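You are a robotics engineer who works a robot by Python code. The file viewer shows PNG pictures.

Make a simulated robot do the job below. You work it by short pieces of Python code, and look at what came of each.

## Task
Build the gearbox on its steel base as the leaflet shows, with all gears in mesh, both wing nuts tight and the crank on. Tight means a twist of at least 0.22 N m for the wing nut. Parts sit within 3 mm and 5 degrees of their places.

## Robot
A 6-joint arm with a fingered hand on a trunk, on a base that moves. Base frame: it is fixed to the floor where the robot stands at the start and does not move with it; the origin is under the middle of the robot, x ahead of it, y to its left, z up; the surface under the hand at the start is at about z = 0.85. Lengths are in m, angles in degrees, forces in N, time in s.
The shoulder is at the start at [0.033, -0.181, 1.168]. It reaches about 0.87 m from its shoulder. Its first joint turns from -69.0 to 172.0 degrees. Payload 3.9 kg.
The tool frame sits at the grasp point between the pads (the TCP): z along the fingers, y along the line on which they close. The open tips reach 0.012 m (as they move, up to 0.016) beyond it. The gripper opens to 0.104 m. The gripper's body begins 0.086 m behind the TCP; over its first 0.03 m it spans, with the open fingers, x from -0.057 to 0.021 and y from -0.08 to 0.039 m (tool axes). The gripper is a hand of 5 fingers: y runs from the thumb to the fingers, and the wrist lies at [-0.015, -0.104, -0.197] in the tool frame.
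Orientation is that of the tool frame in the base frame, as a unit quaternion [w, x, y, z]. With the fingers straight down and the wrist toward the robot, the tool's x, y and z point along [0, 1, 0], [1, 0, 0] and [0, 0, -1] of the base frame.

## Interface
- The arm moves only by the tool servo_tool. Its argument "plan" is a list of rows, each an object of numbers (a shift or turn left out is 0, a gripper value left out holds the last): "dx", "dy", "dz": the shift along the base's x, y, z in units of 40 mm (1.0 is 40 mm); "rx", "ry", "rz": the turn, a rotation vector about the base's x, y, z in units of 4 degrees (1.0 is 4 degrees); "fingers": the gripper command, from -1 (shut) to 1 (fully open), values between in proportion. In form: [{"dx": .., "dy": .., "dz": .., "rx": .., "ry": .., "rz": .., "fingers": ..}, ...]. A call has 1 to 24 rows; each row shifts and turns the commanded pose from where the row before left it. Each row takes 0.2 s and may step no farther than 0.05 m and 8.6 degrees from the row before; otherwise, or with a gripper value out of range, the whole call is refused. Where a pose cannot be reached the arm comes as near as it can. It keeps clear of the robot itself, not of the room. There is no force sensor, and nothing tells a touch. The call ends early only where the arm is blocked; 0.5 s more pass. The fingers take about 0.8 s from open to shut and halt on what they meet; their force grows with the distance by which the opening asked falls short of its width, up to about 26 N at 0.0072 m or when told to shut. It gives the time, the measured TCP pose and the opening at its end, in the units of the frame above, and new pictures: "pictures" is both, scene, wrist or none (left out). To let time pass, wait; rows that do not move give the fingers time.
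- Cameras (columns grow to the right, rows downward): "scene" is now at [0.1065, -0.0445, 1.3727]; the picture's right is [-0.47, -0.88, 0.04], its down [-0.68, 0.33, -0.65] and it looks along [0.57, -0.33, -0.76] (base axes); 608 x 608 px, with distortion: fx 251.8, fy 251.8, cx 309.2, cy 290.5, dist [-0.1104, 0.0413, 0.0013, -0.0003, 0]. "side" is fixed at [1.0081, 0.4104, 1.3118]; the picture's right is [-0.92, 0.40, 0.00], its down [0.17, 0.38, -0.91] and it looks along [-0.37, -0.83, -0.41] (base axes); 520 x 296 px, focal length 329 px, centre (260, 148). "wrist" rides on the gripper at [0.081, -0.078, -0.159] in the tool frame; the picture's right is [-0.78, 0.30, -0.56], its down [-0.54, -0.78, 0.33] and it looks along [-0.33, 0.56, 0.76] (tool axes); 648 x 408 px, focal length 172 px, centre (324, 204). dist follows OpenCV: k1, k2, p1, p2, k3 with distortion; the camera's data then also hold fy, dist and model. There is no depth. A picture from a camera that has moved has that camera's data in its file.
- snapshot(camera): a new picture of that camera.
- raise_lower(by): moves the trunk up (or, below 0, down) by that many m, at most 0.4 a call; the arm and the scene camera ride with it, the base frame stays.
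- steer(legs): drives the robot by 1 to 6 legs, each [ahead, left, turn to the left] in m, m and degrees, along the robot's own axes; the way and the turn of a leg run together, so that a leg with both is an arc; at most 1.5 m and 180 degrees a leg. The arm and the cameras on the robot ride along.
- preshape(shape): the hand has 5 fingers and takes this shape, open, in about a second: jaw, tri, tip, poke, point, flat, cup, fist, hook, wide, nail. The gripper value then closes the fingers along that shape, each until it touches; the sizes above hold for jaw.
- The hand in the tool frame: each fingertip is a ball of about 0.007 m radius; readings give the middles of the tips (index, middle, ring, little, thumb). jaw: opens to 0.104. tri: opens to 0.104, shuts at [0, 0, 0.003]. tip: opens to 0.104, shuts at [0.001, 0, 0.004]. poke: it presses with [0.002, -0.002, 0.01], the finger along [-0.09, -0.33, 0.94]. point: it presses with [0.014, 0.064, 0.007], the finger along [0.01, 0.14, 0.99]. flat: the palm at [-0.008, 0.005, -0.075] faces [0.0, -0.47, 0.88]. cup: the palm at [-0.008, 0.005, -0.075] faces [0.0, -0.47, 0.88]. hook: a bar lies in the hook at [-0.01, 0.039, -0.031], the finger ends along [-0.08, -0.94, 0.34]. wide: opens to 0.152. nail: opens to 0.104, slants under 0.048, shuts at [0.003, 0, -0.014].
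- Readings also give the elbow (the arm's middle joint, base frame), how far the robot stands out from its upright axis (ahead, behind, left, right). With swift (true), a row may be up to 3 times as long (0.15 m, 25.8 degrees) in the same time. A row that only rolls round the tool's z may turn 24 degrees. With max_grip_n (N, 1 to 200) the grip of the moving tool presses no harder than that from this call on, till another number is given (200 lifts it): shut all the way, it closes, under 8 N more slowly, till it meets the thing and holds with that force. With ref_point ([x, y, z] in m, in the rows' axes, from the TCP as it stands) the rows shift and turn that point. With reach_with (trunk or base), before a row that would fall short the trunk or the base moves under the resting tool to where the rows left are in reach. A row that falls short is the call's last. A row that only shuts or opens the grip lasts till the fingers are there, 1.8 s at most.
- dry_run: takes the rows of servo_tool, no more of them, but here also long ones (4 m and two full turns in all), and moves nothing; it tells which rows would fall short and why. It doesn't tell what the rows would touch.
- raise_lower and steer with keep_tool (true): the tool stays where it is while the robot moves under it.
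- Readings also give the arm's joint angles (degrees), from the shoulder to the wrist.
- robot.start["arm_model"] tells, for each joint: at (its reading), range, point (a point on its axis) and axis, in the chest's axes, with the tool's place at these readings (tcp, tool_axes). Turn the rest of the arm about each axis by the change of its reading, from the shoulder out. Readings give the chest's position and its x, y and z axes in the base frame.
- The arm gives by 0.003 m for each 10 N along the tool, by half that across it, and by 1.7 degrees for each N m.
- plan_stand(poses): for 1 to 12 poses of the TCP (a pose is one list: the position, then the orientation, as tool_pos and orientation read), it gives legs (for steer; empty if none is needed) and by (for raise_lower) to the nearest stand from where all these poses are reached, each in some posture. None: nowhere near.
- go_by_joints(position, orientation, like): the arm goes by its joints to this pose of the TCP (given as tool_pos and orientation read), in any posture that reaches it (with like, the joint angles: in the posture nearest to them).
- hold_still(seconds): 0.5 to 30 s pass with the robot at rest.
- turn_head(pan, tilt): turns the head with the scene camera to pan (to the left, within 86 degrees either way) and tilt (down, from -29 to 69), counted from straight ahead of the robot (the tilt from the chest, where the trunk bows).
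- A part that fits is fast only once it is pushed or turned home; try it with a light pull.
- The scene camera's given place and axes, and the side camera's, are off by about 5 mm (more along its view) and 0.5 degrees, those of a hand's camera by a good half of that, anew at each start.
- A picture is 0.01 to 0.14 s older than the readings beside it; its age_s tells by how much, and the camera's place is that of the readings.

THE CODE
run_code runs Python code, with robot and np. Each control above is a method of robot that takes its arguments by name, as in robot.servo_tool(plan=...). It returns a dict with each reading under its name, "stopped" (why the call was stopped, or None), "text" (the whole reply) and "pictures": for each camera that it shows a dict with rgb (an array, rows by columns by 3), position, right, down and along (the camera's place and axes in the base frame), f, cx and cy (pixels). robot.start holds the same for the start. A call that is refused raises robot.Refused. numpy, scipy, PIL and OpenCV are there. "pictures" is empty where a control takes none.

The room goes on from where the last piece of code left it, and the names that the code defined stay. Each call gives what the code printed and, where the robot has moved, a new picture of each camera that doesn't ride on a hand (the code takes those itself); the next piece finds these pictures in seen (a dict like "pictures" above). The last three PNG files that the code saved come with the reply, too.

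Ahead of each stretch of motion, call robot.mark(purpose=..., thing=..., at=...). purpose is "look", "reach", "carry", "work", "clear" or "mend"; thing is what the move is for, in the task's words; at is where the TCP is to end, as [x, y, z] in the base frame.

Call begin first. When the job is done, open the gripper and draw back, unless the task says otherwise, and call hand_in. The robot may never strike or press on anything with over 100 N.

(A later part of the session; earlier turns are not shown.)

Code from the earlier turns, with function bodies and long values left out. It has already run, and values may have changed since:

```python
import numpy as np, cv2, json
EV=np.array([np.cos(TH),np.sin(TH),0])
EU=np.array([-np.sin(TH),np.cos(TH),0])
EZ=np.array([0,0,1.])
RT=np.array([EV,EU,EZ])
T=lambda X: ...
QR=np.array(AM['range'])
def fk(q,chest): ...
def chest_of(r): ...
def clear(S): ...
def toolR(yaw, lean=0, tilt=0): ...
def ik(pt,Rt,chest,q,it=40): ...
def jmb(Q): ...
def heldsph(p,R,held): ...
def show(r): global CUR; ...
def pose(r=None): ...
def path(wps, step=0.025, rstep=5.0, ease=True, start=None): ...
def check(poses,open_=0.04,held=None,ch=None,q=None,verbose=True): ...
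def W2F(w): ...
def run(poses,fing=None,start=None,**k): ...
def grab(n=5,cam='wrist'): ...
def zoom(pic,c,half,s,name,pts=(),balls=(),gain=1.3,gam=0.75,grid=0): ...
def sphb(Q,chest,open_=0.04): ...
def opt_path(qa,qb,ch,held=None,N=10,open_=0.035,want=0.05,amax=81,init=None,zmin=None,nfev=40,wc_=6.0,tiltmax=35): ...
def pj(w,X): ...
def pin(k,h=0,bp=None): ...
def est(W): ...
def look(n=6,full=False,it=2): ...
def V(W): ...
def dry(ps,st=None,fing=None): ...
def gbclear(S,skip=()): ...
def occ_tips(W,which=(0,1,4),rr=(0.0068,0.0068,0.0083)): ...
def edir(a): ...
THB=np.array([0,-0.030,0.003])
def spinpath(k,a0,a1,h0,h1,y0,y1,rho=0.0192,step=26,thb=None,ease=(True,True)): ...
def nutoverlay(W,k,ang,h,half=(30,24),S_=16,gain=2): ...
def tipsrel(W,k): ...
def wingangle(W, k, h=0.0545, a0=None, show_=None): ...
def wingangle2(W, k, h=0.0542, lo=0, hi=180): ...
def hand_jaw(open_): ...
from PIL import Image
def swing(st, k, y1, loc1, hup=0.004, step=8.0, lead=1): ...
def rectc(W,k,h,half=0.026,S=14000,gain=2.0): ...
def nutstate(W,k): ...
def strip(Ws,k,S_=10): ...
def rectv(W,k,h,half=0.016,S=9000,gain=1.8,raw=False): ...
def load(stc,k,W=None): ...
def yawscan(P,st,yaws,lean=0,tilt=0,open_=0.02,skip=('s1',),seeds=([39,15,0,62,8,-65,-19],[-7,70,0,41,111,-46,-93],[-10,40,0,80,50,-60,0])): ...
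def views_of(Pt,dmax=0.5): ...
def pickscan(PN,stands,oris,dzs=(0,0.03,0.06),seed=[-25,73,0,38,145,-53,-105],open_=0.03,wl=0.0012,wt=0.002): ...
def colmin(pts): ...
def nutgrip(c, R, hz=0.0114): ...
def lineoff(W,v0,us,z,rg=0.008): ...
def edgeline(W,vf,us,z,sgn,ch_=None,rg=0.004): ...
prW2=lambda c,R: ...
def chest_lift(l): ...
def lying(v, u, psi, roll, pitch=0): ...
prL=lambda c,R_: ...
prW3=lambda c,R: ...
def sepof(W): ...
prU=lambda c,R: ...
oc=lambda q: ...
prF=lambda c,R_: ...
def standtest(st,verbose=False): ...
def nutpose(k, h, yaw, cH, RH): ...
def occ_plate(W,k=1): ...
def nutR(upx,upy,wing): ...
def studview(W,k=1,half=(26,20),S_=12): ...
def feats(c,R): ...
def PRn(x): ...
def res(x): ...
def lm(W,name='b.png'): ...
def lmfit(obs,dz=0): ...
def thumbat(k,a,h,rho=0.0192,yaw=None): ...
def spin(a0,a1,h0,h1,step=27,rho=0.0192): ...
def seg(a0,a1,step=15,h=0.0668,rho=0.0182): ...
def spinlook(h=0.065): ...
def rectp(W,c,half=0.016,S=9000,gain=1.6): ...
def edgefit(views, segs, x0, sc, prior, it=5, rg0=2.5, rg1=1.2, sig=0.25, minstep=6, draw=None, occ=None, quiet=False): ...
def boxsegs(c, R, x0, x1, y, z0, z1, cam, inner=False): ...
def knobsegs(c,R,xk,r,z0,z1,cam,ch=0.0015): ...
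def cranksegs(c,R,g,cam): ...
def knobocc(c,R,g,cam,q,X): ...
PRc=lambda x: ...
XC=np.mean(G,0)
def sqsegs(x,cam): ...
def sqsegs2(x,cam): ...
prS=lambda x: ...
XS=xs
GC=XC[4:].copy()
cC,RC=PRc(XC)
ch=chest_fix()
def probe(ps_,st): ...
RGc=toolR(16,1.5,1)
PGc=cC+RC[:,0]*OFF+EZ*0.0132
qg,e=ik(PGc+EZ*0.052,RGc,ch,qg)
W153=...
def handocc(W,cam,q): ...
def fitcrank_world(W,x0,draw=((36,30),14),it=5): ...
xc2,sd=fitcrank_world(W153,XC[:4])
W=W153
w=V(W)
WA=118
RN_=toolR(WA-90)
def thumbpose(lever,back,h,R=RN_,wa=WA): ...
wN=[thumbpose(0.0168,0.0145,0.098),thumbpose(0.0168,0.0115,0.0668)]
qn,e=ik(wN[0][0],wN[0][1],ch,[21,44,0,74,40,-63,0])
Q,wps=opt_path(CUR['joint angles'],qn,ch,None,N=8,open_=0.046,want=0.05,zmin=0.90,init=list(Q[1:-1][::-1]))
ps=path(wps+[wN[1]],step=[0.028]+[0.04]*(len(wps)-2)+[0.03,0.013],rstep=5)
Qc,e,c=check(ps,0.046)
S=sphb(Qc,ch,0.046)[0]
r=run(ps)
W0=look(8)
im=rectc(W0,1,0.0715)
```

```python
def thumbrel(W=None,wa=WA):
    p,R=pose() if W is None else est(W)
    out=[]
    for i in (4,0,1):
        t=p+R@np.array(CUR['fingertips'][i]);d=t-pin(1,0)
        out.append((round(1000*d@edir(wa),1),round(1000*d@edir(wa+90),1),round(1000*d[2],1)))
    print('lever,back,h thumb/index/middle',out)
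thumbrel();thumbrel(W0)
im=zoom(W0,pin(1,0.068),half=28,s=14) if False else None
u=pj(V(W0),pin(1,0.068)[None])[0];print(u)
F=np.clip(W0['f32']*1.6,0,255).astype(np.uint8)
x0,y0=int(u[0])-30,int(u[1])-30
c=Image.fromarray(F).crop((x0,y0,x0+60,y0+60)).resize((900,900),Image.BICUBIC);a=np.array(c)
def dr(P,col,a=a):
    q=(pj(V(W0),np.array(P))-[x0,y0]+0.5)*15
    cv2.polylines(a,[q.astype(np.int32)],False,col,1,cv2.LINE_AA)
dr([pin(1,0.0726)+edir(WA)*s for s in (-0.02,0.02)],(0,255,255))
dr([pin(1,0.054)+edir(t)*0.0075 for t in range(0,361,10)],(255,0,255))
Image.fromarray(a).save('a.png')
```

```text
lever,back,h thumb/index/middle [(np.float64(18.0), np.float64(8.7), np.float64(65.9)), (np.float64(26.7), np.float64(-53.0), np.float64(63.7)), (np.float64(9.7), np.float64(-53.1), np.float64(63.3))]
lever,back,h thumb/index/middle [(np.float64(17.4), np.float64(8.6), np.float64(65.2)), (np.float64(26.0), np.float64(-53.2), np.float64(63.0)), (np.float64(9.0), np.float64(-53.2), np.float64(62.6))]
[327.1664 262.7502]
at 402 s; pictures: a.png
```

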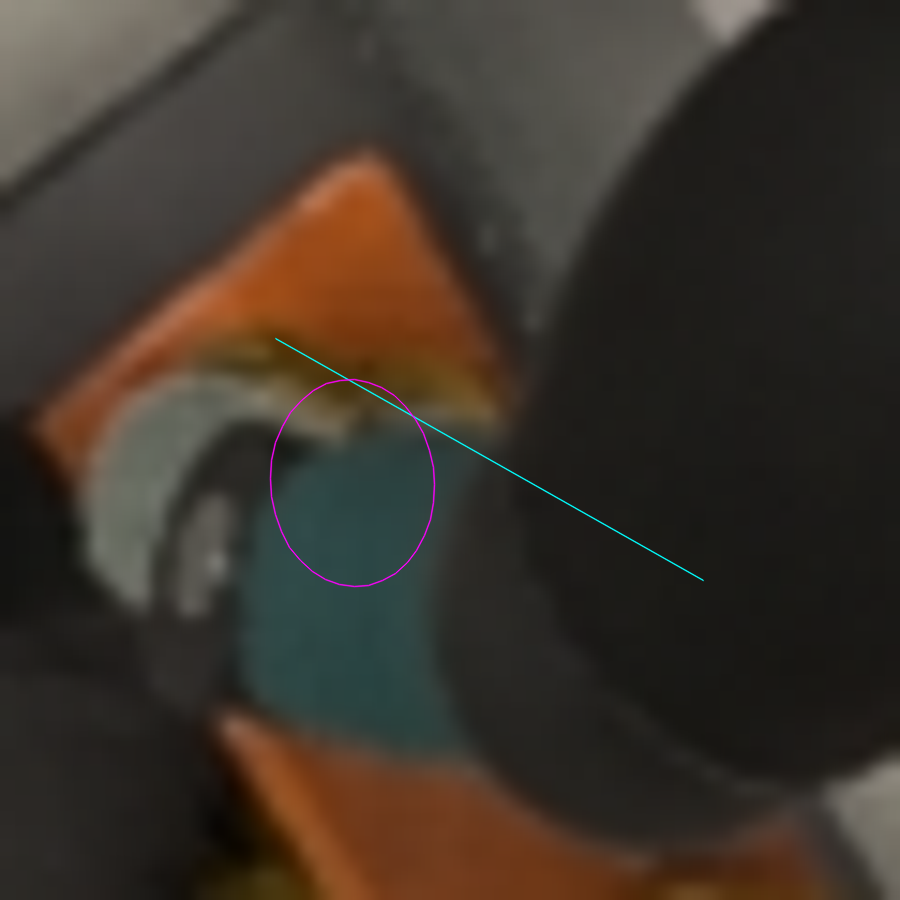

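```python
P0r=pose();P0e=est(W0)
robot.mark(purpose="work",thing="left wing nut",at=[float(x) for x in P0r[0]])
r=robot.servo_tool(plan=[dict(fingers=-1.0),dict(fingers=-1.0),dict(fingers=-1.0)],max_grip_n=200);show(r)
W1=look(8)
load(P0r,1);load(P0e,1,W1);thumbrel();thumbrel(W1)
print('disp read',(T(pose()[0]-P0r[0])*1000).round(1),'est',(T(est(W1)[0]-P0e[0])*1000).round(1))
def nutzoom(W,name,wa=WA,k=1):
    u=pj(V(W),pin(k,0.068)[None])[0]
    F=np.clip(W['f32']*1.6,0,255).astype(np.uint8)
    x0,y0=int(u[0])-35,int(u[1])-35
    a=np.array(Image.fromarray(F).crop((x0,y0,x0+70,y0+70)).resize((910,910),Image.BICUBIC))
    def dr(P,col):
        q=(pj(V(W),np.array(P))-[x0,y0]+0.5)*13
        cv2.polylines(a,[q.astype(np.int32)],False,col,1,cv2.LINE_AA)
    dr([pin(k,0.0726)+edir(wa)*s for s in (-0.02,0.02)],(0,255,255))
    dr([pin(k,0.054)+edir(t)*0.0075 for t in range(0,361,10)],(255,0,255))
    Image.fromarray(a).save(name)
nutzoom(W1,'a.png')
```

```text
t 405.6 stop None T [ 0.8841 -0.2653  0.931 ] yaw 28.4 z [-0.0042 -0.0047 -1.    ] w 0.0 q [25.3, 41.5, 0.0, 64.1, 43.4, -58.8, -11.1]
  stand [ 0.137  -0.1061] 35.7 chest [0.0735, -0.1528, 1.3464] trunk [-0.449, 0.008] tips [[0.0064, -0.0075, -0.0003], [-0.0105, -0.0084, -0.0001], [-0.0255, -0.006, -0.0648], [-0.037, -0.0056, -0.07], [0.0027, -0.0197, 0.0009]]
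F [-26. -20.   0.] tau tcp -0.00 tau stud 0.45
F [-25. -12.  -0.] tau tcp 0.03 tau stud 0.54
lever,back,h thumb/index/middle [(np.float64(19.9), np.float64(1.6), np.float64(67.2)), (np.float64(23.7), np.float64(-10.6), np.float64(68.3)), (np.float64(6.8), np.float64(-9.8), np.float64(68.2))]
lever,back,h thumb/index/middle [(np.float64(20.4), np.float64(0.8), np.float64(66.3)), (np.float64(24.1), np.float64(-11.4), np.float64(67.5)), (np.float64(7.2), np.float64(-10.6), np.float64(67.3))]
disp read [-3.8 -3.   0. ] est [-3.8 -1.8 -0.1]
at 406 s; pictures: scene, side, a.png
```

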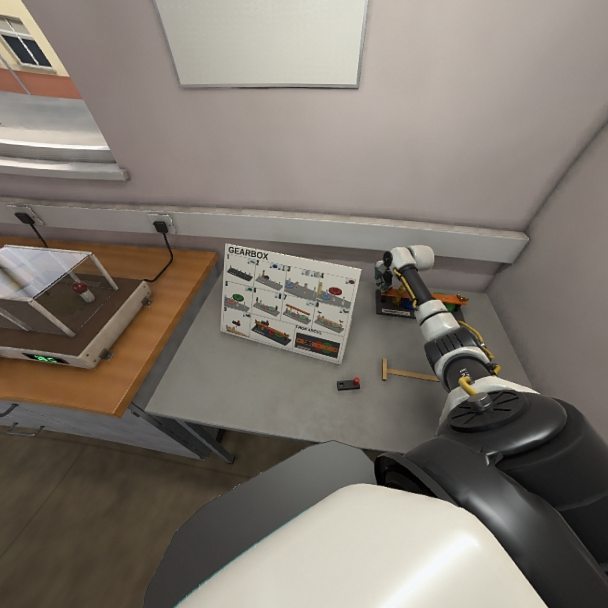

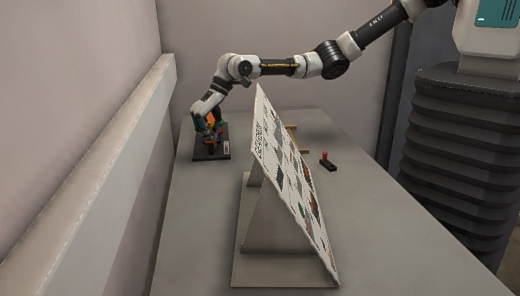

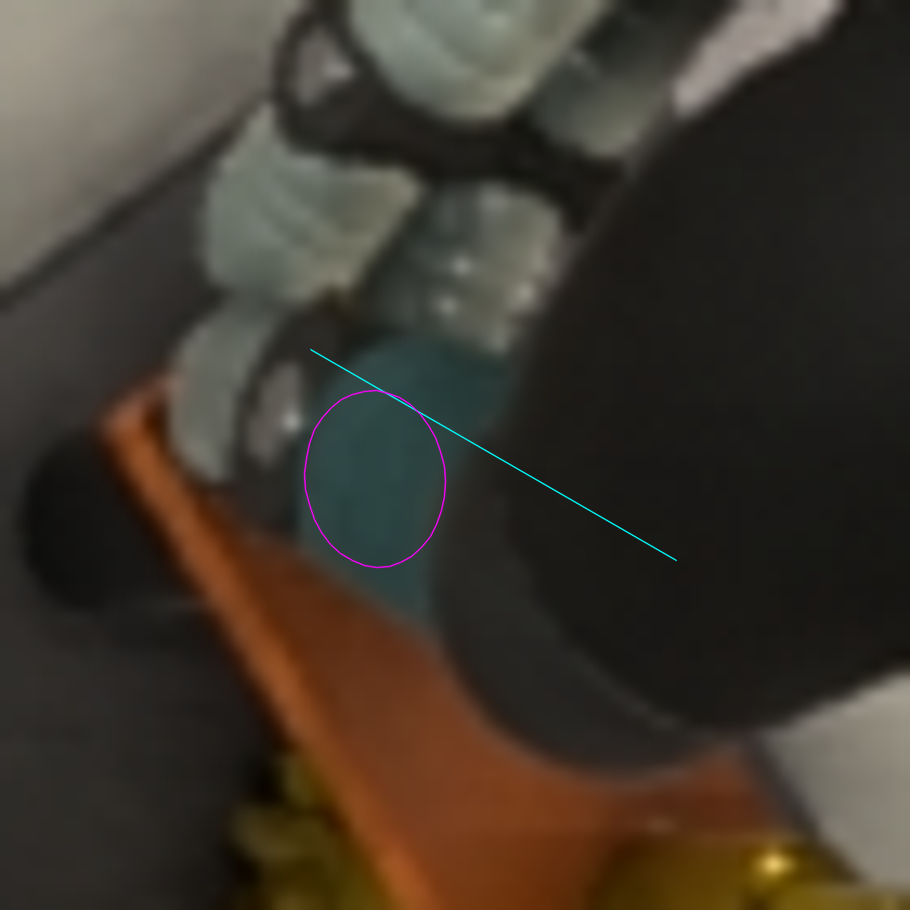

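```python
P1r=pose();P1e=est(W1)
robot.mark(purpose="clear",thing="left wing nut",at=[float(x) for x in P0r[0]])
print(W2F(0.046))
r=robot.servo_tool(plan=[dict(fingers=W2F(0.046))]);show(r)
W2=look(8)
print('spring back read',(T(pose()[0]-P1r[0])*1000).round(1),'est',(T(est(W2)[0]-P1e[0])*1000).round(1))
print('vs start read',(T(pose()[0]-P0r[0])*1000).round(1),'est',(T(est(W2)[0]-P0e[0])*1000).round(1))
thumbrel();thumbrel(W2)
nutzoom(W0,'a.png');nutzoom(W2,'b.png',wa=96)
```

```text
-0.11538461538461531
t 407.9 stop None T [ 0.8862 -0.2641  0.9327] yaw 28.2 z [-0.001   0.0026 -1.    ] w 0.0454 q [25.1, 41.6, 0.0, 64.7, 43.4, -58.8, -10.5]
  stand [ 0.1369 -0.1061] 35.7 chest [0.0784, -0.1527, 1.3461] trunk [-0.449, 0.008] tips [[0.0089, 0.0303, 0.0042], [-0.0087, 0.0302, 0.0036], [-0.0248, -0.0068, -0.055], [-0.0356, -0.008, -0.0613], [0.0009, -0.0318, 0.003]]
spring back read [2.1 1.2 1.7] est [1.7 1.2 2. ]
vs start read [-1.8 -1.8  1.7] est [-2.1 -0.5  1.8]
lever,back,h thumb/index/middle [(np.float64(18.2), np.float64(11.3), np.float64(66.7)), (np.float64(26.4), np.float64(-50.8), np.float64(65.5)), (np.float64(8.8), np.float64(-50.7), np.float64(66.1))]
lever,back,h thumb/index/middle [(np.float64(18.9), np.float64(10.8), np.float64(66.1)), (np.float64(27.1), np.float64(-51.2), np.float64(64.9)), (np.float64(9.5), np.float64(-51.2), np.float64(65.5))]
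at 408 s; pictures: scene, side, a.png, b.png
```

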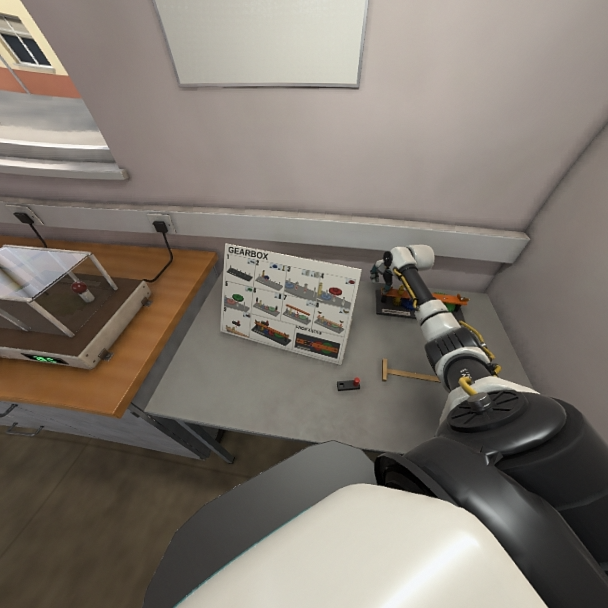

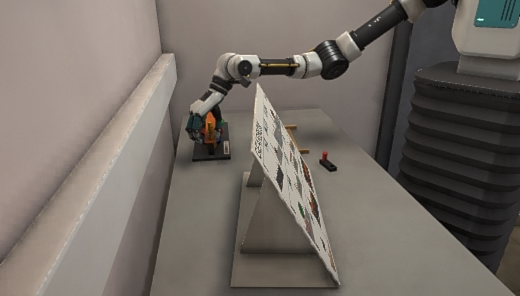

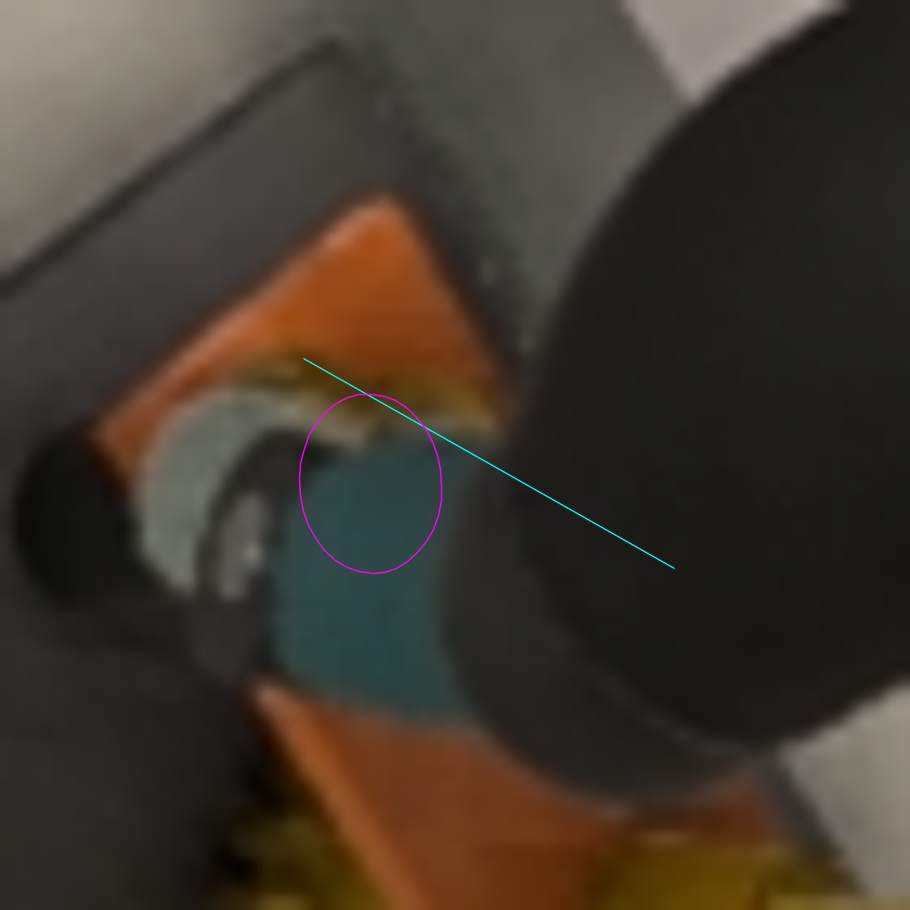

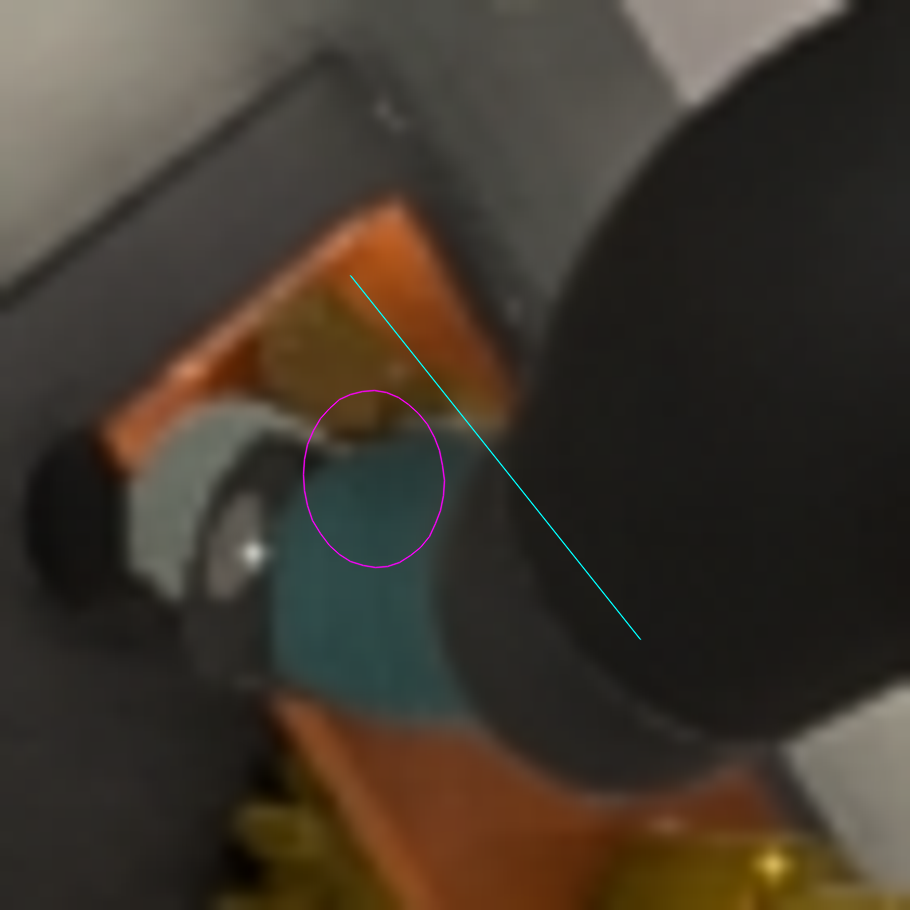

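```python
print('GC',GC,'XC',XC,'xc2',xc2,'PRc',PRc,'cC',T(cC),'PGc',T(PGc),'XS',XS,'prS',prS,'qg',qg)
```

```text
GC [0.0117 0.0518 0.0118 0.0129 0.006  0.0408 0.0081 0.0377] XC [ 0.5298 -0.1518  0.85   -1.3574  0.0117  0.0518  0.0118  0.0129  0.006   0.0408  0.0081  0.0377] xc2 [ 0.5296 -0.1507  0.85   -1.3708] PRc <function <lambda> at 0x7f5faaa3a2a0> cC [ 0.5298 -0.1518  0.85  ] PGc [ 0.5304 -0.1548  0.8632] XS [0.0009 0.0003 0.8534 0.0057 0.0047 0.075  0.0875 0.0885] prS <function <lambda> at 0x7f5faaa3b6a0> qg [-25.5998   4.5238   0.     134.1101  -8.321  -74.6045  23.1515]
at 408 s; pictures: none, as the robot has not moved
```

```python
PS_back=list(ps)
for i,p in enumerate(PS_back):print(i,np.round(T(p[0]),3),round(np.degrees(np.arctan2((RT@p[1][:,1])[1],(RT@p[1][:,1])[0])),1),np.round(RT@p[1][:,2],2))
p0,R0=pose()
wps=[(p0+EZ*0.012-edir(28)*0.001,R0),(PS_back[18][0]+EZ*0.002,PS_back[18][1])]+[PS_back[i] for i in (15,12,9,6,3)]+[(PGc+EZ*0.050-EU*0.012,RGc),(PGc+EZ*0.026,RGc)]
ps=path(wps,step=[0.01,0.018,0.035,0.04,0.04,0.03,0.025,0.02,0.014],rstep=5)
Q,e,c=check(ps,0.046);dry(ps)
S,p_,R_=sphb(Q,chest_of(CUR),0.046);print({k:np.round(v.min()*1000,1) for k,v in gbclear(S).items()})
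print(np.round([T(p[0]) for p in ps],3))
```

```text
0 [ 0.532 -0.162  0.916] 17.6 [-0.02 -0.01 -1.  ]
1 [ 0.539 -0.175  0.918] 20.3 [-0.01 -0.07 -1.  ]
2 [ 0.547 -0.188  0.92 ] 23.0 [ 0.01 -0.13 -0.99]
3 [ 0.555 -0.2    0.922] 25.6 [ 0.02 -0.19 -0.98]
4 [ 0.564 -0.213  0.924] 28.0 [ 0.03 -0.25 -0.97]
5 [ 0.573 -0.225  0.926] 30.4 [ 0.05 -0.31 -0.95]
6 [ 0.585 -0.237  0.928] 32.7 [ 0.06 -0.36 -0.93]
7 [ 0.599 -0.249  0.93 ] 34.9 [ 0.07 -0.42 -0.91]
8 [ 0.618 -0.262  0.933] 37.0 [ 0.09 -0.47 -0.88]
9 [ 0.65  -0.276  0.936] 39.3 [ 0.09 -0.51 -0.85]
10 [ 0.684 -0.284  0.94 ] 40.7 [ 0.09 -0.52 -0.85]
11 [ 0.72  -0.288  0.945] 41.1 [ 0.07 -0.48 -0.87]
12 [ 0.752 -0.288  0.948] 40.8 [ 0.05 -0.43 -0.9 ]
13 [ 0.778 -0.287  0.952] 39.8 [ 0.03 -0.37 -0.93]
14 [ 0.8   -0.284  0.954] 38.3 [ 0.02 -0.3  -0.95]
15 [ 0.819 -0.282  0.956] 36.6 [ 0.01 -0.24 -0.97]
16 [ 0.838 -0.278  0.959] 34.7 [ 0.   -0.17 -0.98]
17 [ 0.858 -0.273  0.961] 32.3 [ 0.   -0.11 -0.99]
18 [ 0.876 -0.269  0.963] 29.9 [-0.   -0.05 -1.  ]
19 [ 0.883 -0.267  0.964] 28.0 [-0.  0. -1.]
20 [ 0.884 -0.266  0.956] 28.0 [-0.  0. -1.]
21 [ 0.885 -0.266  0.941] 28.0 [-0.  0. -1.]
22 [ 0.885 -0.266  0.933] 28.0 [-0.  0. -1.]
rows 25 ikerr 0.0000 jm 9 maxdq 7 alpha 4..50 elb min 65 |j6| min 59 {'leaf': 0.034, 'duct': 0.07} end [-27.   4.   0. 130.  -9. -69.  23.]
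dry: every row is in reach
{'shaft': np.float64(44.2), 'p3': np.float64(99.5), 'p4': np.float64(145.3), 'p5': np.float64(199.6), 's1': np.float64(10.9), 's6': np.float64(251.4), 'green': np.float64(167.9), 'red': np.float64(123.3)}
[[ 0.886 -0.264  0.937]
 [ 0.885 -0.265  0.947]
 [ 0.879 -0.268  0.964]
 [ 0.867 -0.271  0.965]
 [ 0.849 -0.275  0.961]
 [ 0.827 -0.28   0.958]
 [ 0.807 -0.284  0.955]
 [ 0.787 -0.286  0.952]
 [ 0.764 -0.288  0.95 ]
 [ 0.735 -0.288  0.946]
 [ 0.699 -0.286  0.942]
 [ 0.662 -0.279  0.938]
 [ 0.636 -0.27   0.935]
 [ 0.612 -0.258  0.932]
 [ 0.592 -0.244  0.929]
 [ 0.579 -0.231  0.927]
 [ 0.568 -0.219  0.925]
 [ 0.56  -0.207  0.923]
 [ 0.552 -0.196  0.921]
 [ 0.543 -0.186  0.919]
 [ 0.536 -0.176  0.917]
 [ 0.531 -0.168  0.914]
 [ 0.529 -0.162  0.908]
 [ 0.53  -0.157  0.895]
 [ 0.53  -0.155  0.889]]
at 408 s; pictures: scene, side
```

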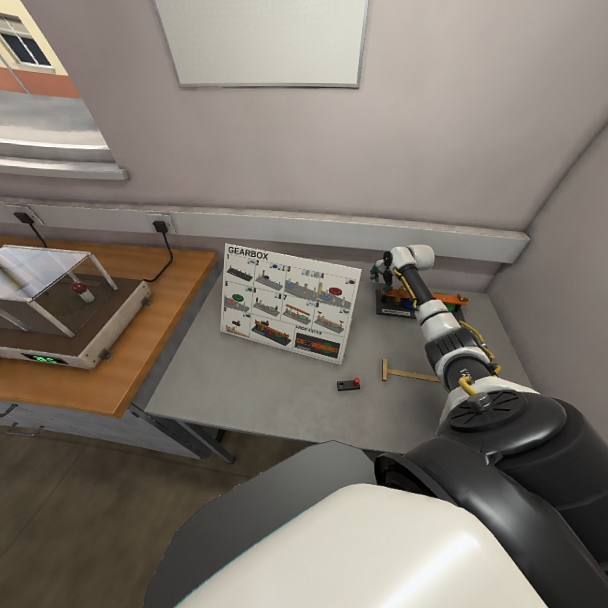

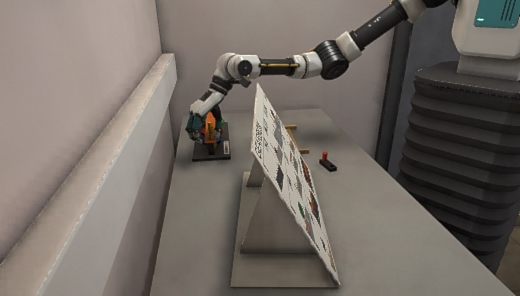

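```python
ps=path(wps,step=[0.011,0.019,0.037,0.042,0.042,0.032,0.027,0.022,0.015],rstep=5.3)
print(len(ps));Q,e,c=check(ps,0.046)
if len(ps)<=24 and dry(ps):
    robot.mark(purpose="reach",thing="crank",at=[float(x) for x in PGc])
    r=run(ps);STc=ps[-1]
    Wc1=grab(8)
    xc3,sd=fitcrank_world(Wc1,xc2);print(xc3,sd,np.degrees(xc3[3]))
    Image.fromarray(Wc1['rgb']).resize((1296,816),Image.LANCZOS).save('b.png')
```

```text
23
rows 23 ikerr 0.0000 jm 9 maxdq 8 alpha 4..50 elb min 65 |j6| min 59 {'leaf': 0.033, 'duct': 0.07} end [-27.   4.   0. 130.  -9. -69.  23.]
dry: every row is in reach
t 413.7 stop None T [ 0.53   -0.156   0.8884] yaw 16.1 z [-0.0279  0.0157 -0.9995] w 0.0454 q [-26.6, 4.6, 0.0, 129.4, -8.8, -69.3, 24.0]
  stand [ 0.137  -0.1061] 35.7 chest [0.0744, -0.1522, 1.3458] trunk [-0.449, 0.008] tips [[0.0089, 0.0303, 0.0042], [-0.0087, 0.0302, 0.0036], [-0.0248, -0.0068, -0.055], [-0.0356, -0.008, -0.0613], [0.0009, -0.0318, 0.003]]
  err mm [-0.3 -1.2 -0.8] deg [-0.27  0.22  0.1 ]
cost 17 n [137]
[ 0.5301 -0.1514  0.85   -1.3572] [0.0002 0.0001 0.0003 0.0061] -77.76238113006183
at 414 s; pictures: scene, side, a.png, b.png
```

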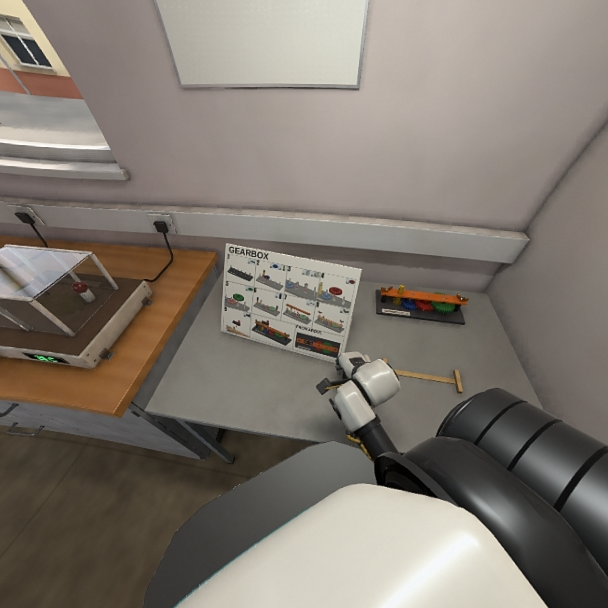

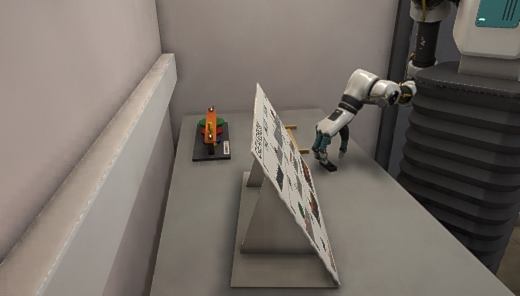

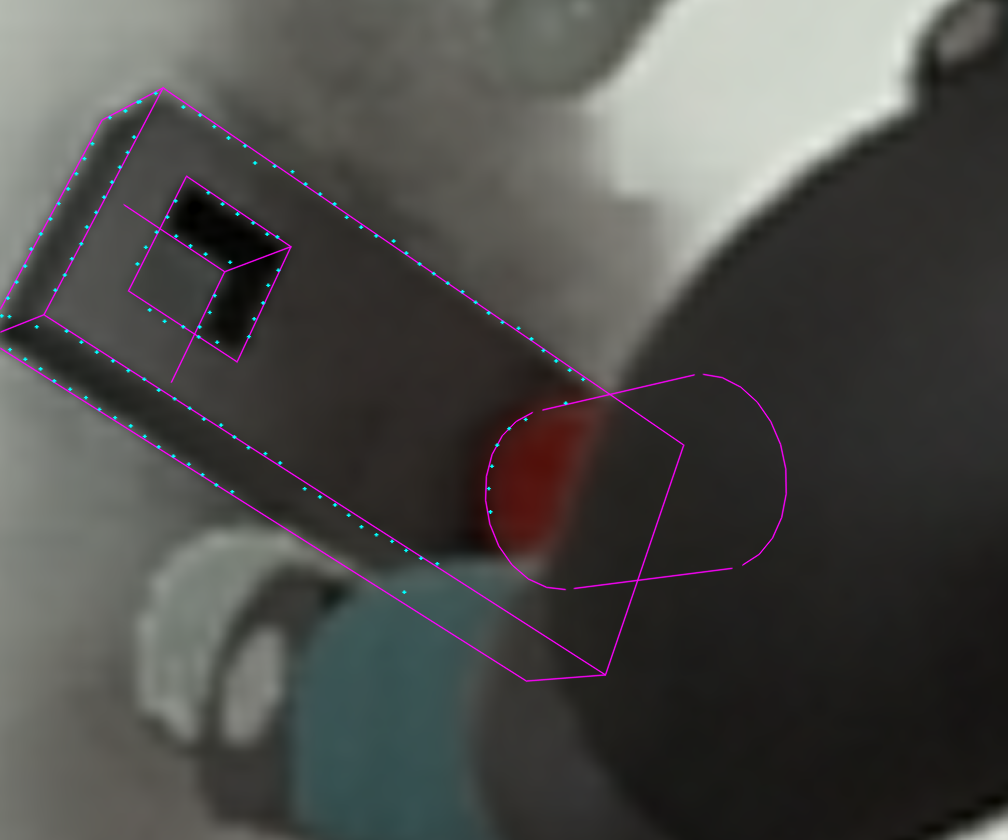

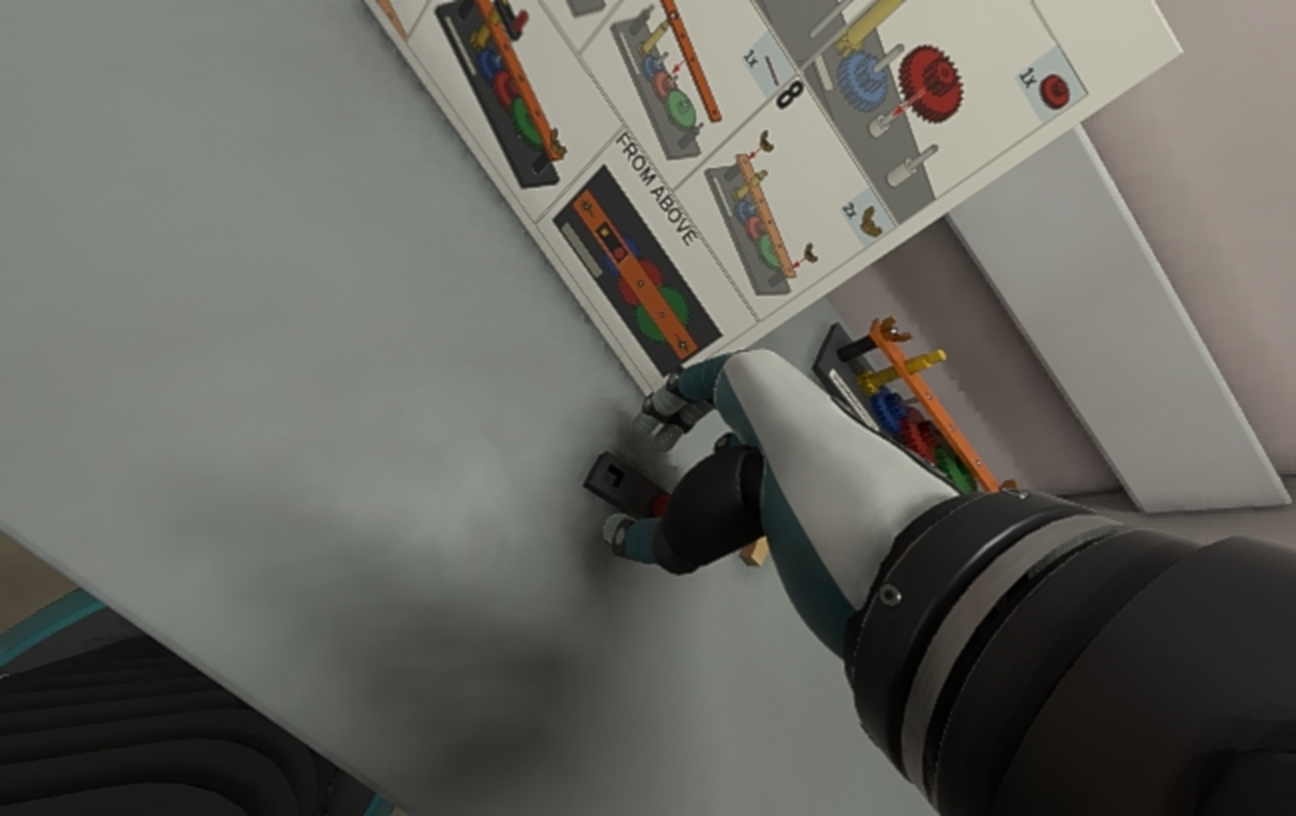

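```python
cC,RC=PRc(xc3)
PGc=cC+RC[:,0]*0.003;PGc[2]=0.8498+0.0134
print(T(PGc),T(est(Wc1)[0]),T(pose()[0]))
p0,R0=pose()
ps=path([(PGc+EZ*0.008,RGc),(PGc,RGc)],step=[0.009,0.005]);print(len(ps));check(ps,0.046)
if dry(ps):
    r=run(ps);STc=ps[-1]
    Wc2=grab(6)
    xc4,sd=fitcrank_world(Wc2,xc3);print(xc4,sd,np.degrees(xc4[3]))
    p,R=est(Wc2);c_,R_=PRc(xc4)
    for i in (0,1,4):print(i,np.round(1000*R_.T@(p+R@np.array(CUR['fingertips'][i])-c_),1))
```

```text
[ 0.5308 -0.1543  0.8632] [ 0.5308 -0.1568  0.8889] [ 0.53   -0.156   0.8884]
5
rows 5 ikerr 0.0000 jm 15 maxdq 2 alpha 4..5 elb min 125 |j6| min 64 {'leaf': 0.027} end [-27.   4.   0. 125.  -9. -64.  25.]
dry: every row is in reach
t 414.9 stop None T [ 0.5315 -0.1547  0.8653] yaw 15.6 z [-0.0219  0.0262 -0.9994] w 0.0454 q [-27.0, 3.8, 0.0, 124.7, -9.6, -63.7, 25.1]
  stand [ 0.137  -0.1061] 35.7 chest [0.0744, -0.1523, 1.3458] trunk [-0.449, 0.008] tips [[0.0089, 0.0303, 0.0042], [-0.0087, 0.0302, 0.0036], [-0.0248, -0.0068, -0.055], [-0.0356, -0.008, -0.0613], [0.0009, -0.0318, 0.003]]
  err mm [ 0.7 -0.4  2.1] deg [ 0.33 -0.11 -0.39]
cost 14 n [127]
[ 0.5298 -0.1519  0.85   -1.3599] [0.0002 0.0001 0.0003 0.0072] -77.9140268828305
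0 [-7.8 30.6 10.4]
1 [ 9.8 31.6 10.4]
4 [  4.1 -30.8  12.1]
at 415 s; pictures: scene, side, a.png
```

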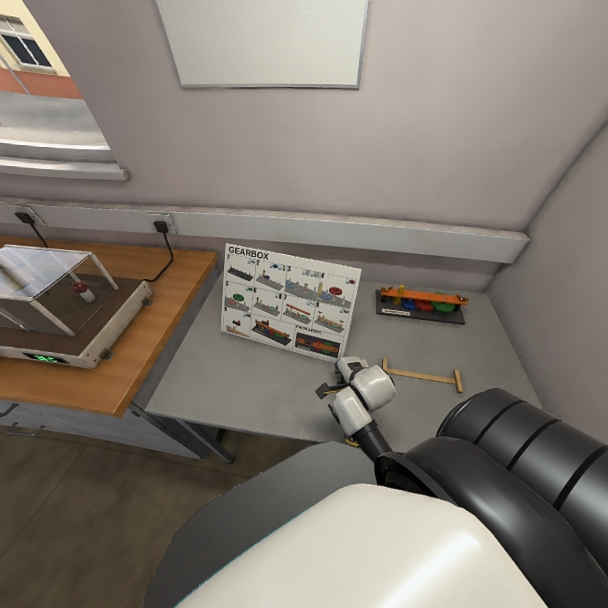

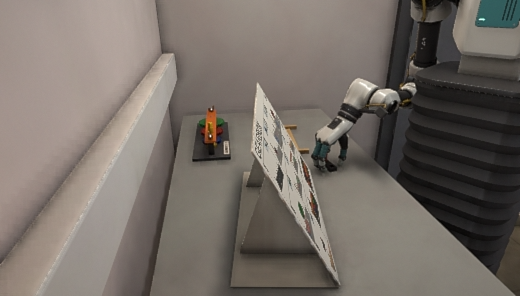

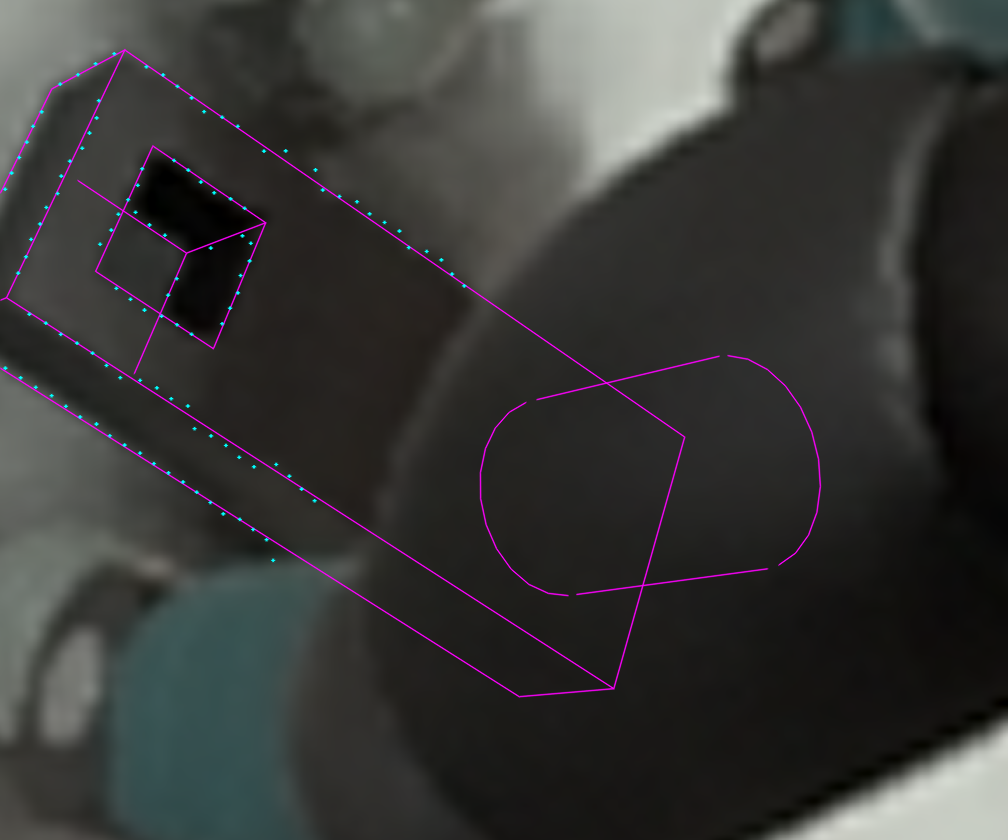

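```python
p0,R0=pose()
pg=p0-EZ*0.0022+RC[:,0]*0.0012
ps=[(pg,R0),(pg,R0),(pg,R0)]
r=run(ps,fing=[W2F(0.036),-1,-1],max_grip_n=20);STc=ps[-1]
Wc3=grab(8)
xc5,sd=fitcrank_world(Wc3,xc4);print(xc5,sd,np.degrees(xc5[3]))
p,R=est(Wc3);c_,R_=PRc(xc5)
for i in (0,1,4):print(i,np.round(1000*R_.T@(p+R@np.array(CUR['fingertips'][i])-c_),1))
```

```text
t 416.7 stop None T [ 0.5297 -0.1544  0.8619] yaw 15.6 z [-0.0192  0.027  -0.9995] w 0.0193 q [-27.2, 4.1, 0.0, 124.4, -9.6, -63.1, 25.4]
  stand [ 0.137  -0.1061] 35.7 chest [0.0743, -0.1523, 1.3458] trunk [-0.449, 0.008] tips [[0.0094, 0.0159, 0.0042], [-0.0079, 0.0166, 0.0033], [-0.0251, -0.0058, -0.0599], [-0.0357, -0.0081, -0.066], [0.0001, -0.017, 0.0029]]
  err mm [-2.   1.5 -1.2] deg [ 0.04 -0.16 -0.  ]
cost 11 n [70]
[ 0.5275 -0.1501  0.85   -1.3414] [0.0002 0.0001 0.0003 0.0073] -76.85714580566301
0 [-5.5 16.8  8. ]
1 [11.7 18.2  8.4]
4 [  5.3 -15.7   9.4]
at 417 s; pictures: scene, side, a.png
```

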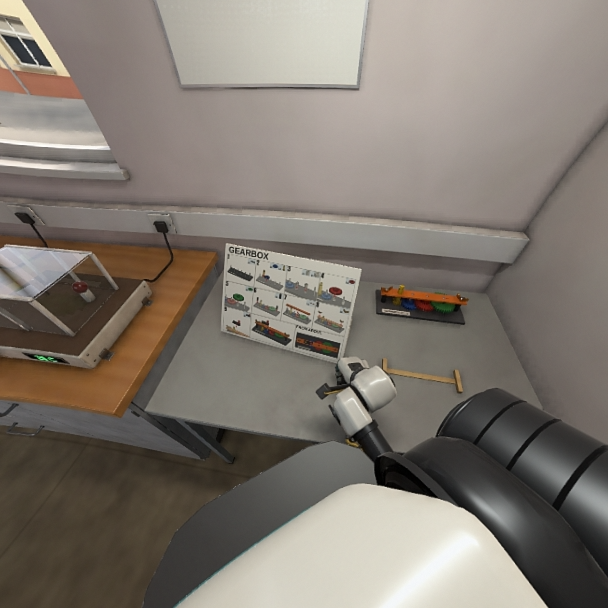

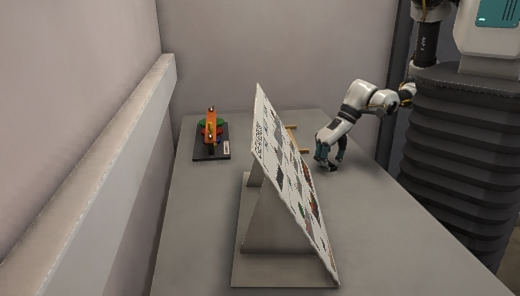

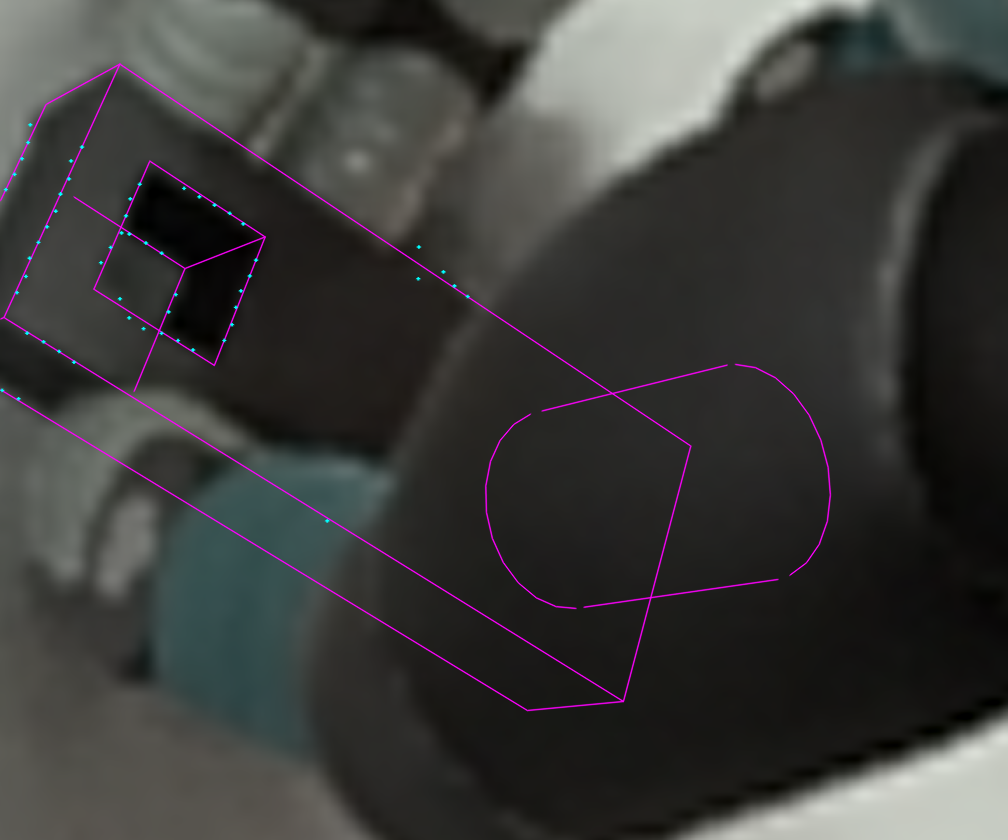

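```python
p,R=est(Wc3);c_,R_=PRc(xc5)
hc0=R.T@(c_-p);hR0=R.T@R_;print('crank in tool',hc0*1000,hR0)
HELD=[list(hc0+hR0@np.array([x,0,0.006]))+[0.014] for x in (0,0.02,0.04)]+[list(hc0+hR0@np.array([0.041,0,0.03]))+[0.011]]
def crankpose(h,ang,hc=None,hR=None,dxy=None):
    hc=hc0 if hc is None else hc;hR=hR0 if hR is None else hR
    ex=edir(ang);Rw=np.array([ex,np.cross(EZ,ex),EZ]).T;Rt=Rw@hR.T
    c=pin(2,h)+(EV*XS[0]+EU*XS[1] if dxy is None else dxy)
    return c-Rt@hc,Rt
pe,Re=crankpose(0.0885+0.014,-41)
print(T(pe),RT@Re)
ch=chest_of(CUR);q0=np.array(CUR['joint angles'],float);off=fk(q0,ch)[0]-pose()[0]
p0,R0=pose()
qa,e=ik(p0+EZ*0.035+off,R0,ch,q0);print(qa,e)
q=qa;QI=[]
for i in (3,6,9,12):
    q,e=ik(PS_back[i][0]+off+EZ*0.012,PS_back[i][1],ch,q);QI.append(q)
qb,e=ik(pe+off+EZ*0.012,Re,ch,q);print(qb,e)
for h in (0.0885,0.07):
    pp,RR=crankpose(h,-41);print(ik(pp+off,RR,ch,qb))
for a in (-55,-70,-85,-92):
    pp,RR=crankpose(0.074,a);print(a,ik(pp+off,RR,ch,qb))
Qp,wp=opt_path(qa,qb,ch,HELD,N=9,open_=0.022,want=0.035,zmin=0.875,init=QI)
for q,w in zip(Qp[1:],wp):print(np.round(q),np.round(T(w[0]-off),3),np.round(RT@w[1][:,2],2))
```

```text
crank in tool [ 4.3677 -0.9993 12.2881] [[-0.9986 -0.0437  0.0307]
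 [-0.0441  0.999  -0.0118]
 [-0.0302 -0.0131 -0.9995]]
[ 0.8803 -0.3412  0.9777] [[-0.7823  0.6221 -0.0314]
 [ 0.6221  0.7829  0.0099]
 [ 0.0307 -0.0118 -0.9995]]
[-26.5326   5.0858   0.     130.6973  -8.3665 -70.0326  24.838 ] 1.0050253752127699e-05
[ 40.3248  51.7519   0.      43.8271  66.4813 -74.4781 -52.4273] 1.174555755227946e-06
(array([ 43.5516,  49.5638,   0.    ,  36.0604,  64.7174, -72.0455, -57.8323]), np.float64(2.6513569911785555e-06))
(array([ 52.5673,  47.2992,   0.    ,  21.2967,  60.6386, -69.0924, -66.6946]), np.float64(0.00021101200825201412))
-55 (array([ 28.4333,  51.1533,   0.    ,  52.7292,  64.3183, -62.4059, -34.132 ]), np.float64(3.885280708799361e-06))
-70 (array([ 19.5679,  51.6516,   0.    ,  63.6642,  54.538 , -56.603 ,  -8.4967]), np.float64(8.665288757831828e-07))
-85 (array([ 15.8254,  50.0157,   0.    ,  69.1523,  40.5074, -56.3076,  14.9859]), np.float64(2.7054988596890543e-07))
-92 (array([ 15.4412,  48.6915,   0.    ,  70.3874,  33.8716, -57.8526,  24.6014]), np.float64(6.838388299338816e-06))
path clr [39. 37. 27. 28. 30. 41. 54. 51. 90. 94. 65.]
[-24.  16.   0. 129.  -4. -76.  17.] [ 0.561 -0.187  0.905] [ 0.01 -0.17 -0.99]
[-20.  25.   0. 127.   2. -81.  10.] [ 0.592 -0.218  0.913] [ 0.03 -0.34 -0.94]
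[-15.  32.   0. 122.   8. -85.   3.] [ 0.626 -0.245  0.921] [ 0.03 -0.46 -0.89]
[-10.  37.   0. 116.  16. -88.  -4.] [ 0.661 -0.266  0.928] [ 0.02 -0.54 -0.84]
[ -3.  41.   0. 108.  24. -89. -12.] [ 0.698 -0.284  0.935] [-0.02 -0.57 -0.82]
[  5.  44.   0.  98.  33. -89. -19.] [ 0.736 -0.299  0.943] [-0.06 -0.55 -0.84]
[ 13.  47.   0.  87.  41. -88. -27.] [ 0.773 -0.311  0.953] [-0.1  -0.48 -0.87]
[ 22.  49.   0.  74.  50. -85. -35.] [ 0.81  -0.322  0.963] [-0.12 -0.35 -0.93]
[ 31.  50.   0.  59.  58. -81. -43.] [ 0.845 -0.332  0.976] [-0.1  -0.18 -0.98]
[ 40.  52.   0.  44.  66. -74. -52.] [ 0.88  -0.341  0.99 ] [-0.03  0.01 -1.  ]
at 417 s; pictures: none, as the robot has not moved
```

```python
print(QR)
q=qb.copy()
for a in (-41,-44,-60,-75,-92,-105,-115,-123,-131,-134):
    pp,RR=crankpose(0.074,a);q,e=ik(pp+off,RR,ch,q)
    S,p_,R_=sphb(q[None],ch,0.022);S[...,:3]-=off
    print(a,np.round(q),'%.4f'%e,'jm',np.round(jmb(q[None]).min()),{k:round(float(v.min()),3) for k,v in clear(S).items() if v.min()<0.1},{k:round(float(v.min()),3) for k,v in gbclear(S,('shaft',)).items() if v.min()<0.03})
```

```text
[[ -66.  170.]
 [ -23.  147.]
 [   0.    0.]
 [   2.  144.]
 [-164.  164.]
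 [-115.  115.]
 [-172.  172.]]
-41 [ 48.  48.   0.  28.  63. -70. -63.] 0.0000 jm 26.0 {'duct': 0.066} {'s1': 0.025}
-44 [ 41.  49.   0.  37.  65. -69. -55.] 0.0000 jm 35.0 {'duct': 0.067} {'s1': 0.025}
-60 [ 25.  52.   0.  57.  62. -60. -25.] 0.0000 jm 55.0 {'duct': 0.073} {'s1': 0.029}
-75 [ 18.  51.   0.  66.  50. -56.  -0.] 0.0000 jm 59.0 {'leaf': 0.099, 'duct': 0.08} {}
-92 [ 15.  49.   0.  70.  34. -58.  25.] 0.0000 jm 57.0 {'leaf': 0.079, 'duct': 0.082} {}
-105 [ 17.  46.   0.  71.  22. -63.  40.] 0.0000 jm 52.0 {'leaf': 0.068, 'duct': 0.082} {}
-115 [ 19.  43.   0.  70.  15. -67.  50.] 0.0000 jm 48.0 {'leaf': 0.051, 'duct': 0.084} {'p3': 0.029}
-123 [ 21.  41.   0.  68.   9. -71.  57.] 0.0000 jm 44.0 {'leaf': 0.039, 'duct': 0.086} {'p3': 0.027}
-131 [ 24.  38.   0.  65.   4. -74.  63.] 0.0000 jm 41.0 {'leaf': 0.027, 'duct': 0.088} {'p3': 0.026}
-134 [ 25.  38.   0.  64.   2. -76.  65.] 0.0000 jm 39.0 {'leaf': 0.023, 'duct': 0.089} {'p3': 0.025}
at 417 s; pictures: none, as the robot has not moved
```

```python
pe,Re=crankpose(0.0885+0.012,-42)
qb,e=ik(pe+off+EZ*0.014,Re,ch,qb)
Qp,wp=opt_path(qa,qb,ch,HELD,N=7,open_=0.022,want=0.04,zmin=0.875,init=QI,tiltmax=20)
wps=[(p0+EZ*0.012,R0),(p0+EZ*0.036-EU*0.004,R0)]+[(w[0]-off,w[1]) for w in wp]+[(pe,Re)]
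ps=path(wps,step=[0.008,0.016]+[0.03]*len(wp)+[0.009],rstep=5.0);print(len(ps))
Q,e,c=check(ps,0.022,HELD)
S,p_,R_=sphb(Q,ch,0.022);S[...,:3]-=off;S=np.concatenate([S,heldsph(p_-off,R_,HELD)],1)
print({k:np.round(v.min()*1000,1) for k,v in gbclear(S).items()})
print(np.round([np.r_[T(p[0]),RT@p[1][:,2]] for p in ps],3));dry(ps)
```

```text
path clr [44. 31. 29. 35. 52. 60. 75. 99. 65.]
24
rows 24 ikerr 0.0000 jm 13 maxdq 9 alpha 4..52 elb min 42 |j6| min 64 {'leaf': 0.024, 'duct': 0.066} end [ 40.  51.   0.  42.  66. -73. -53.]
{'shaft': np.float64(-1.9), 'p3': np.float64(39.7), 'p4': np.float64(76.5), 'p5': np.float64(127.2), 's1': np.float64(31.2), 's6': np.float64(181.7), 'green': np.float64(98.2), 'red': np.float64(72.7)}
[[ 0.53  -0.154  0.865 -0.019  0.027 -0.999]
 [ 0.53  -0.154  0.872 -0.019  0.027 -0.999]
 [ 0.53  -0.155  0.886 -0.019  0.027 -0.999]
 [ 0.53  -0.159  0.898 -0.019  0.023 -1.   ]
 [ 0.537 -0.167  0.899 -0.017 -0.035 -0.999]
 [ 0.553 -0.182  0.9   -0.013 -0.094 -0.996]
 [ 0.569 -0.197  0.901 -0.007 -0.152 -0.988]
 [ 0.586 -0.213  0.902 -0.013 -0.212 -0.977]
 [ 0.606 -0.228  0.904 -0.015 -0.271 -0.962]
 [ 0.627 -0.241  0.906 -0.03  -0.311 -0.95 ]
 [ 0.651 -0.253  0.909 -0.047 -0.345 -0.937]
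 [ 0.675 -0.263  0.912 -0.069 -0.359 -0.931]
 [ 0.699 -0.272  0.917 -0.094 -0.365 -0.926]
 [ 0.722 -0.281  0.922 -0.117 -0.355 -0.928]
 [ 0.746 -0.29   0.929 -0.14  -0.338 -0.931]
 [ 0.769 -0.298  0.936 -0.153 -0.306 -0.94 ]
 [ 0.792 -0.307  0.945 -0.163 -0.267 -0.95 ]
 [ 0.815 -0.316  0.955 -0.152 -0.212 -0.965]
 [ 0.837 -0.324  0.965 -0.136 -0.15  -0.979]
 [ 0.857 -0.332  0.976 -0.099 -0.09  -0.991]
 [ 0.876 -0.339  0.987 -0.058 -0.03  -0.998]
 [ 0.88  -0.341  0.989 -0.031  0.01  -0.999]
 [ 0.88  -0.341  0.982 -0.031  0.01  -0.999]
 [ 0.88  -0.341  0.976 -0.031  0.01  -0.999]]
dry: every row is in reach
at 417 s; pictures: scene, side
```

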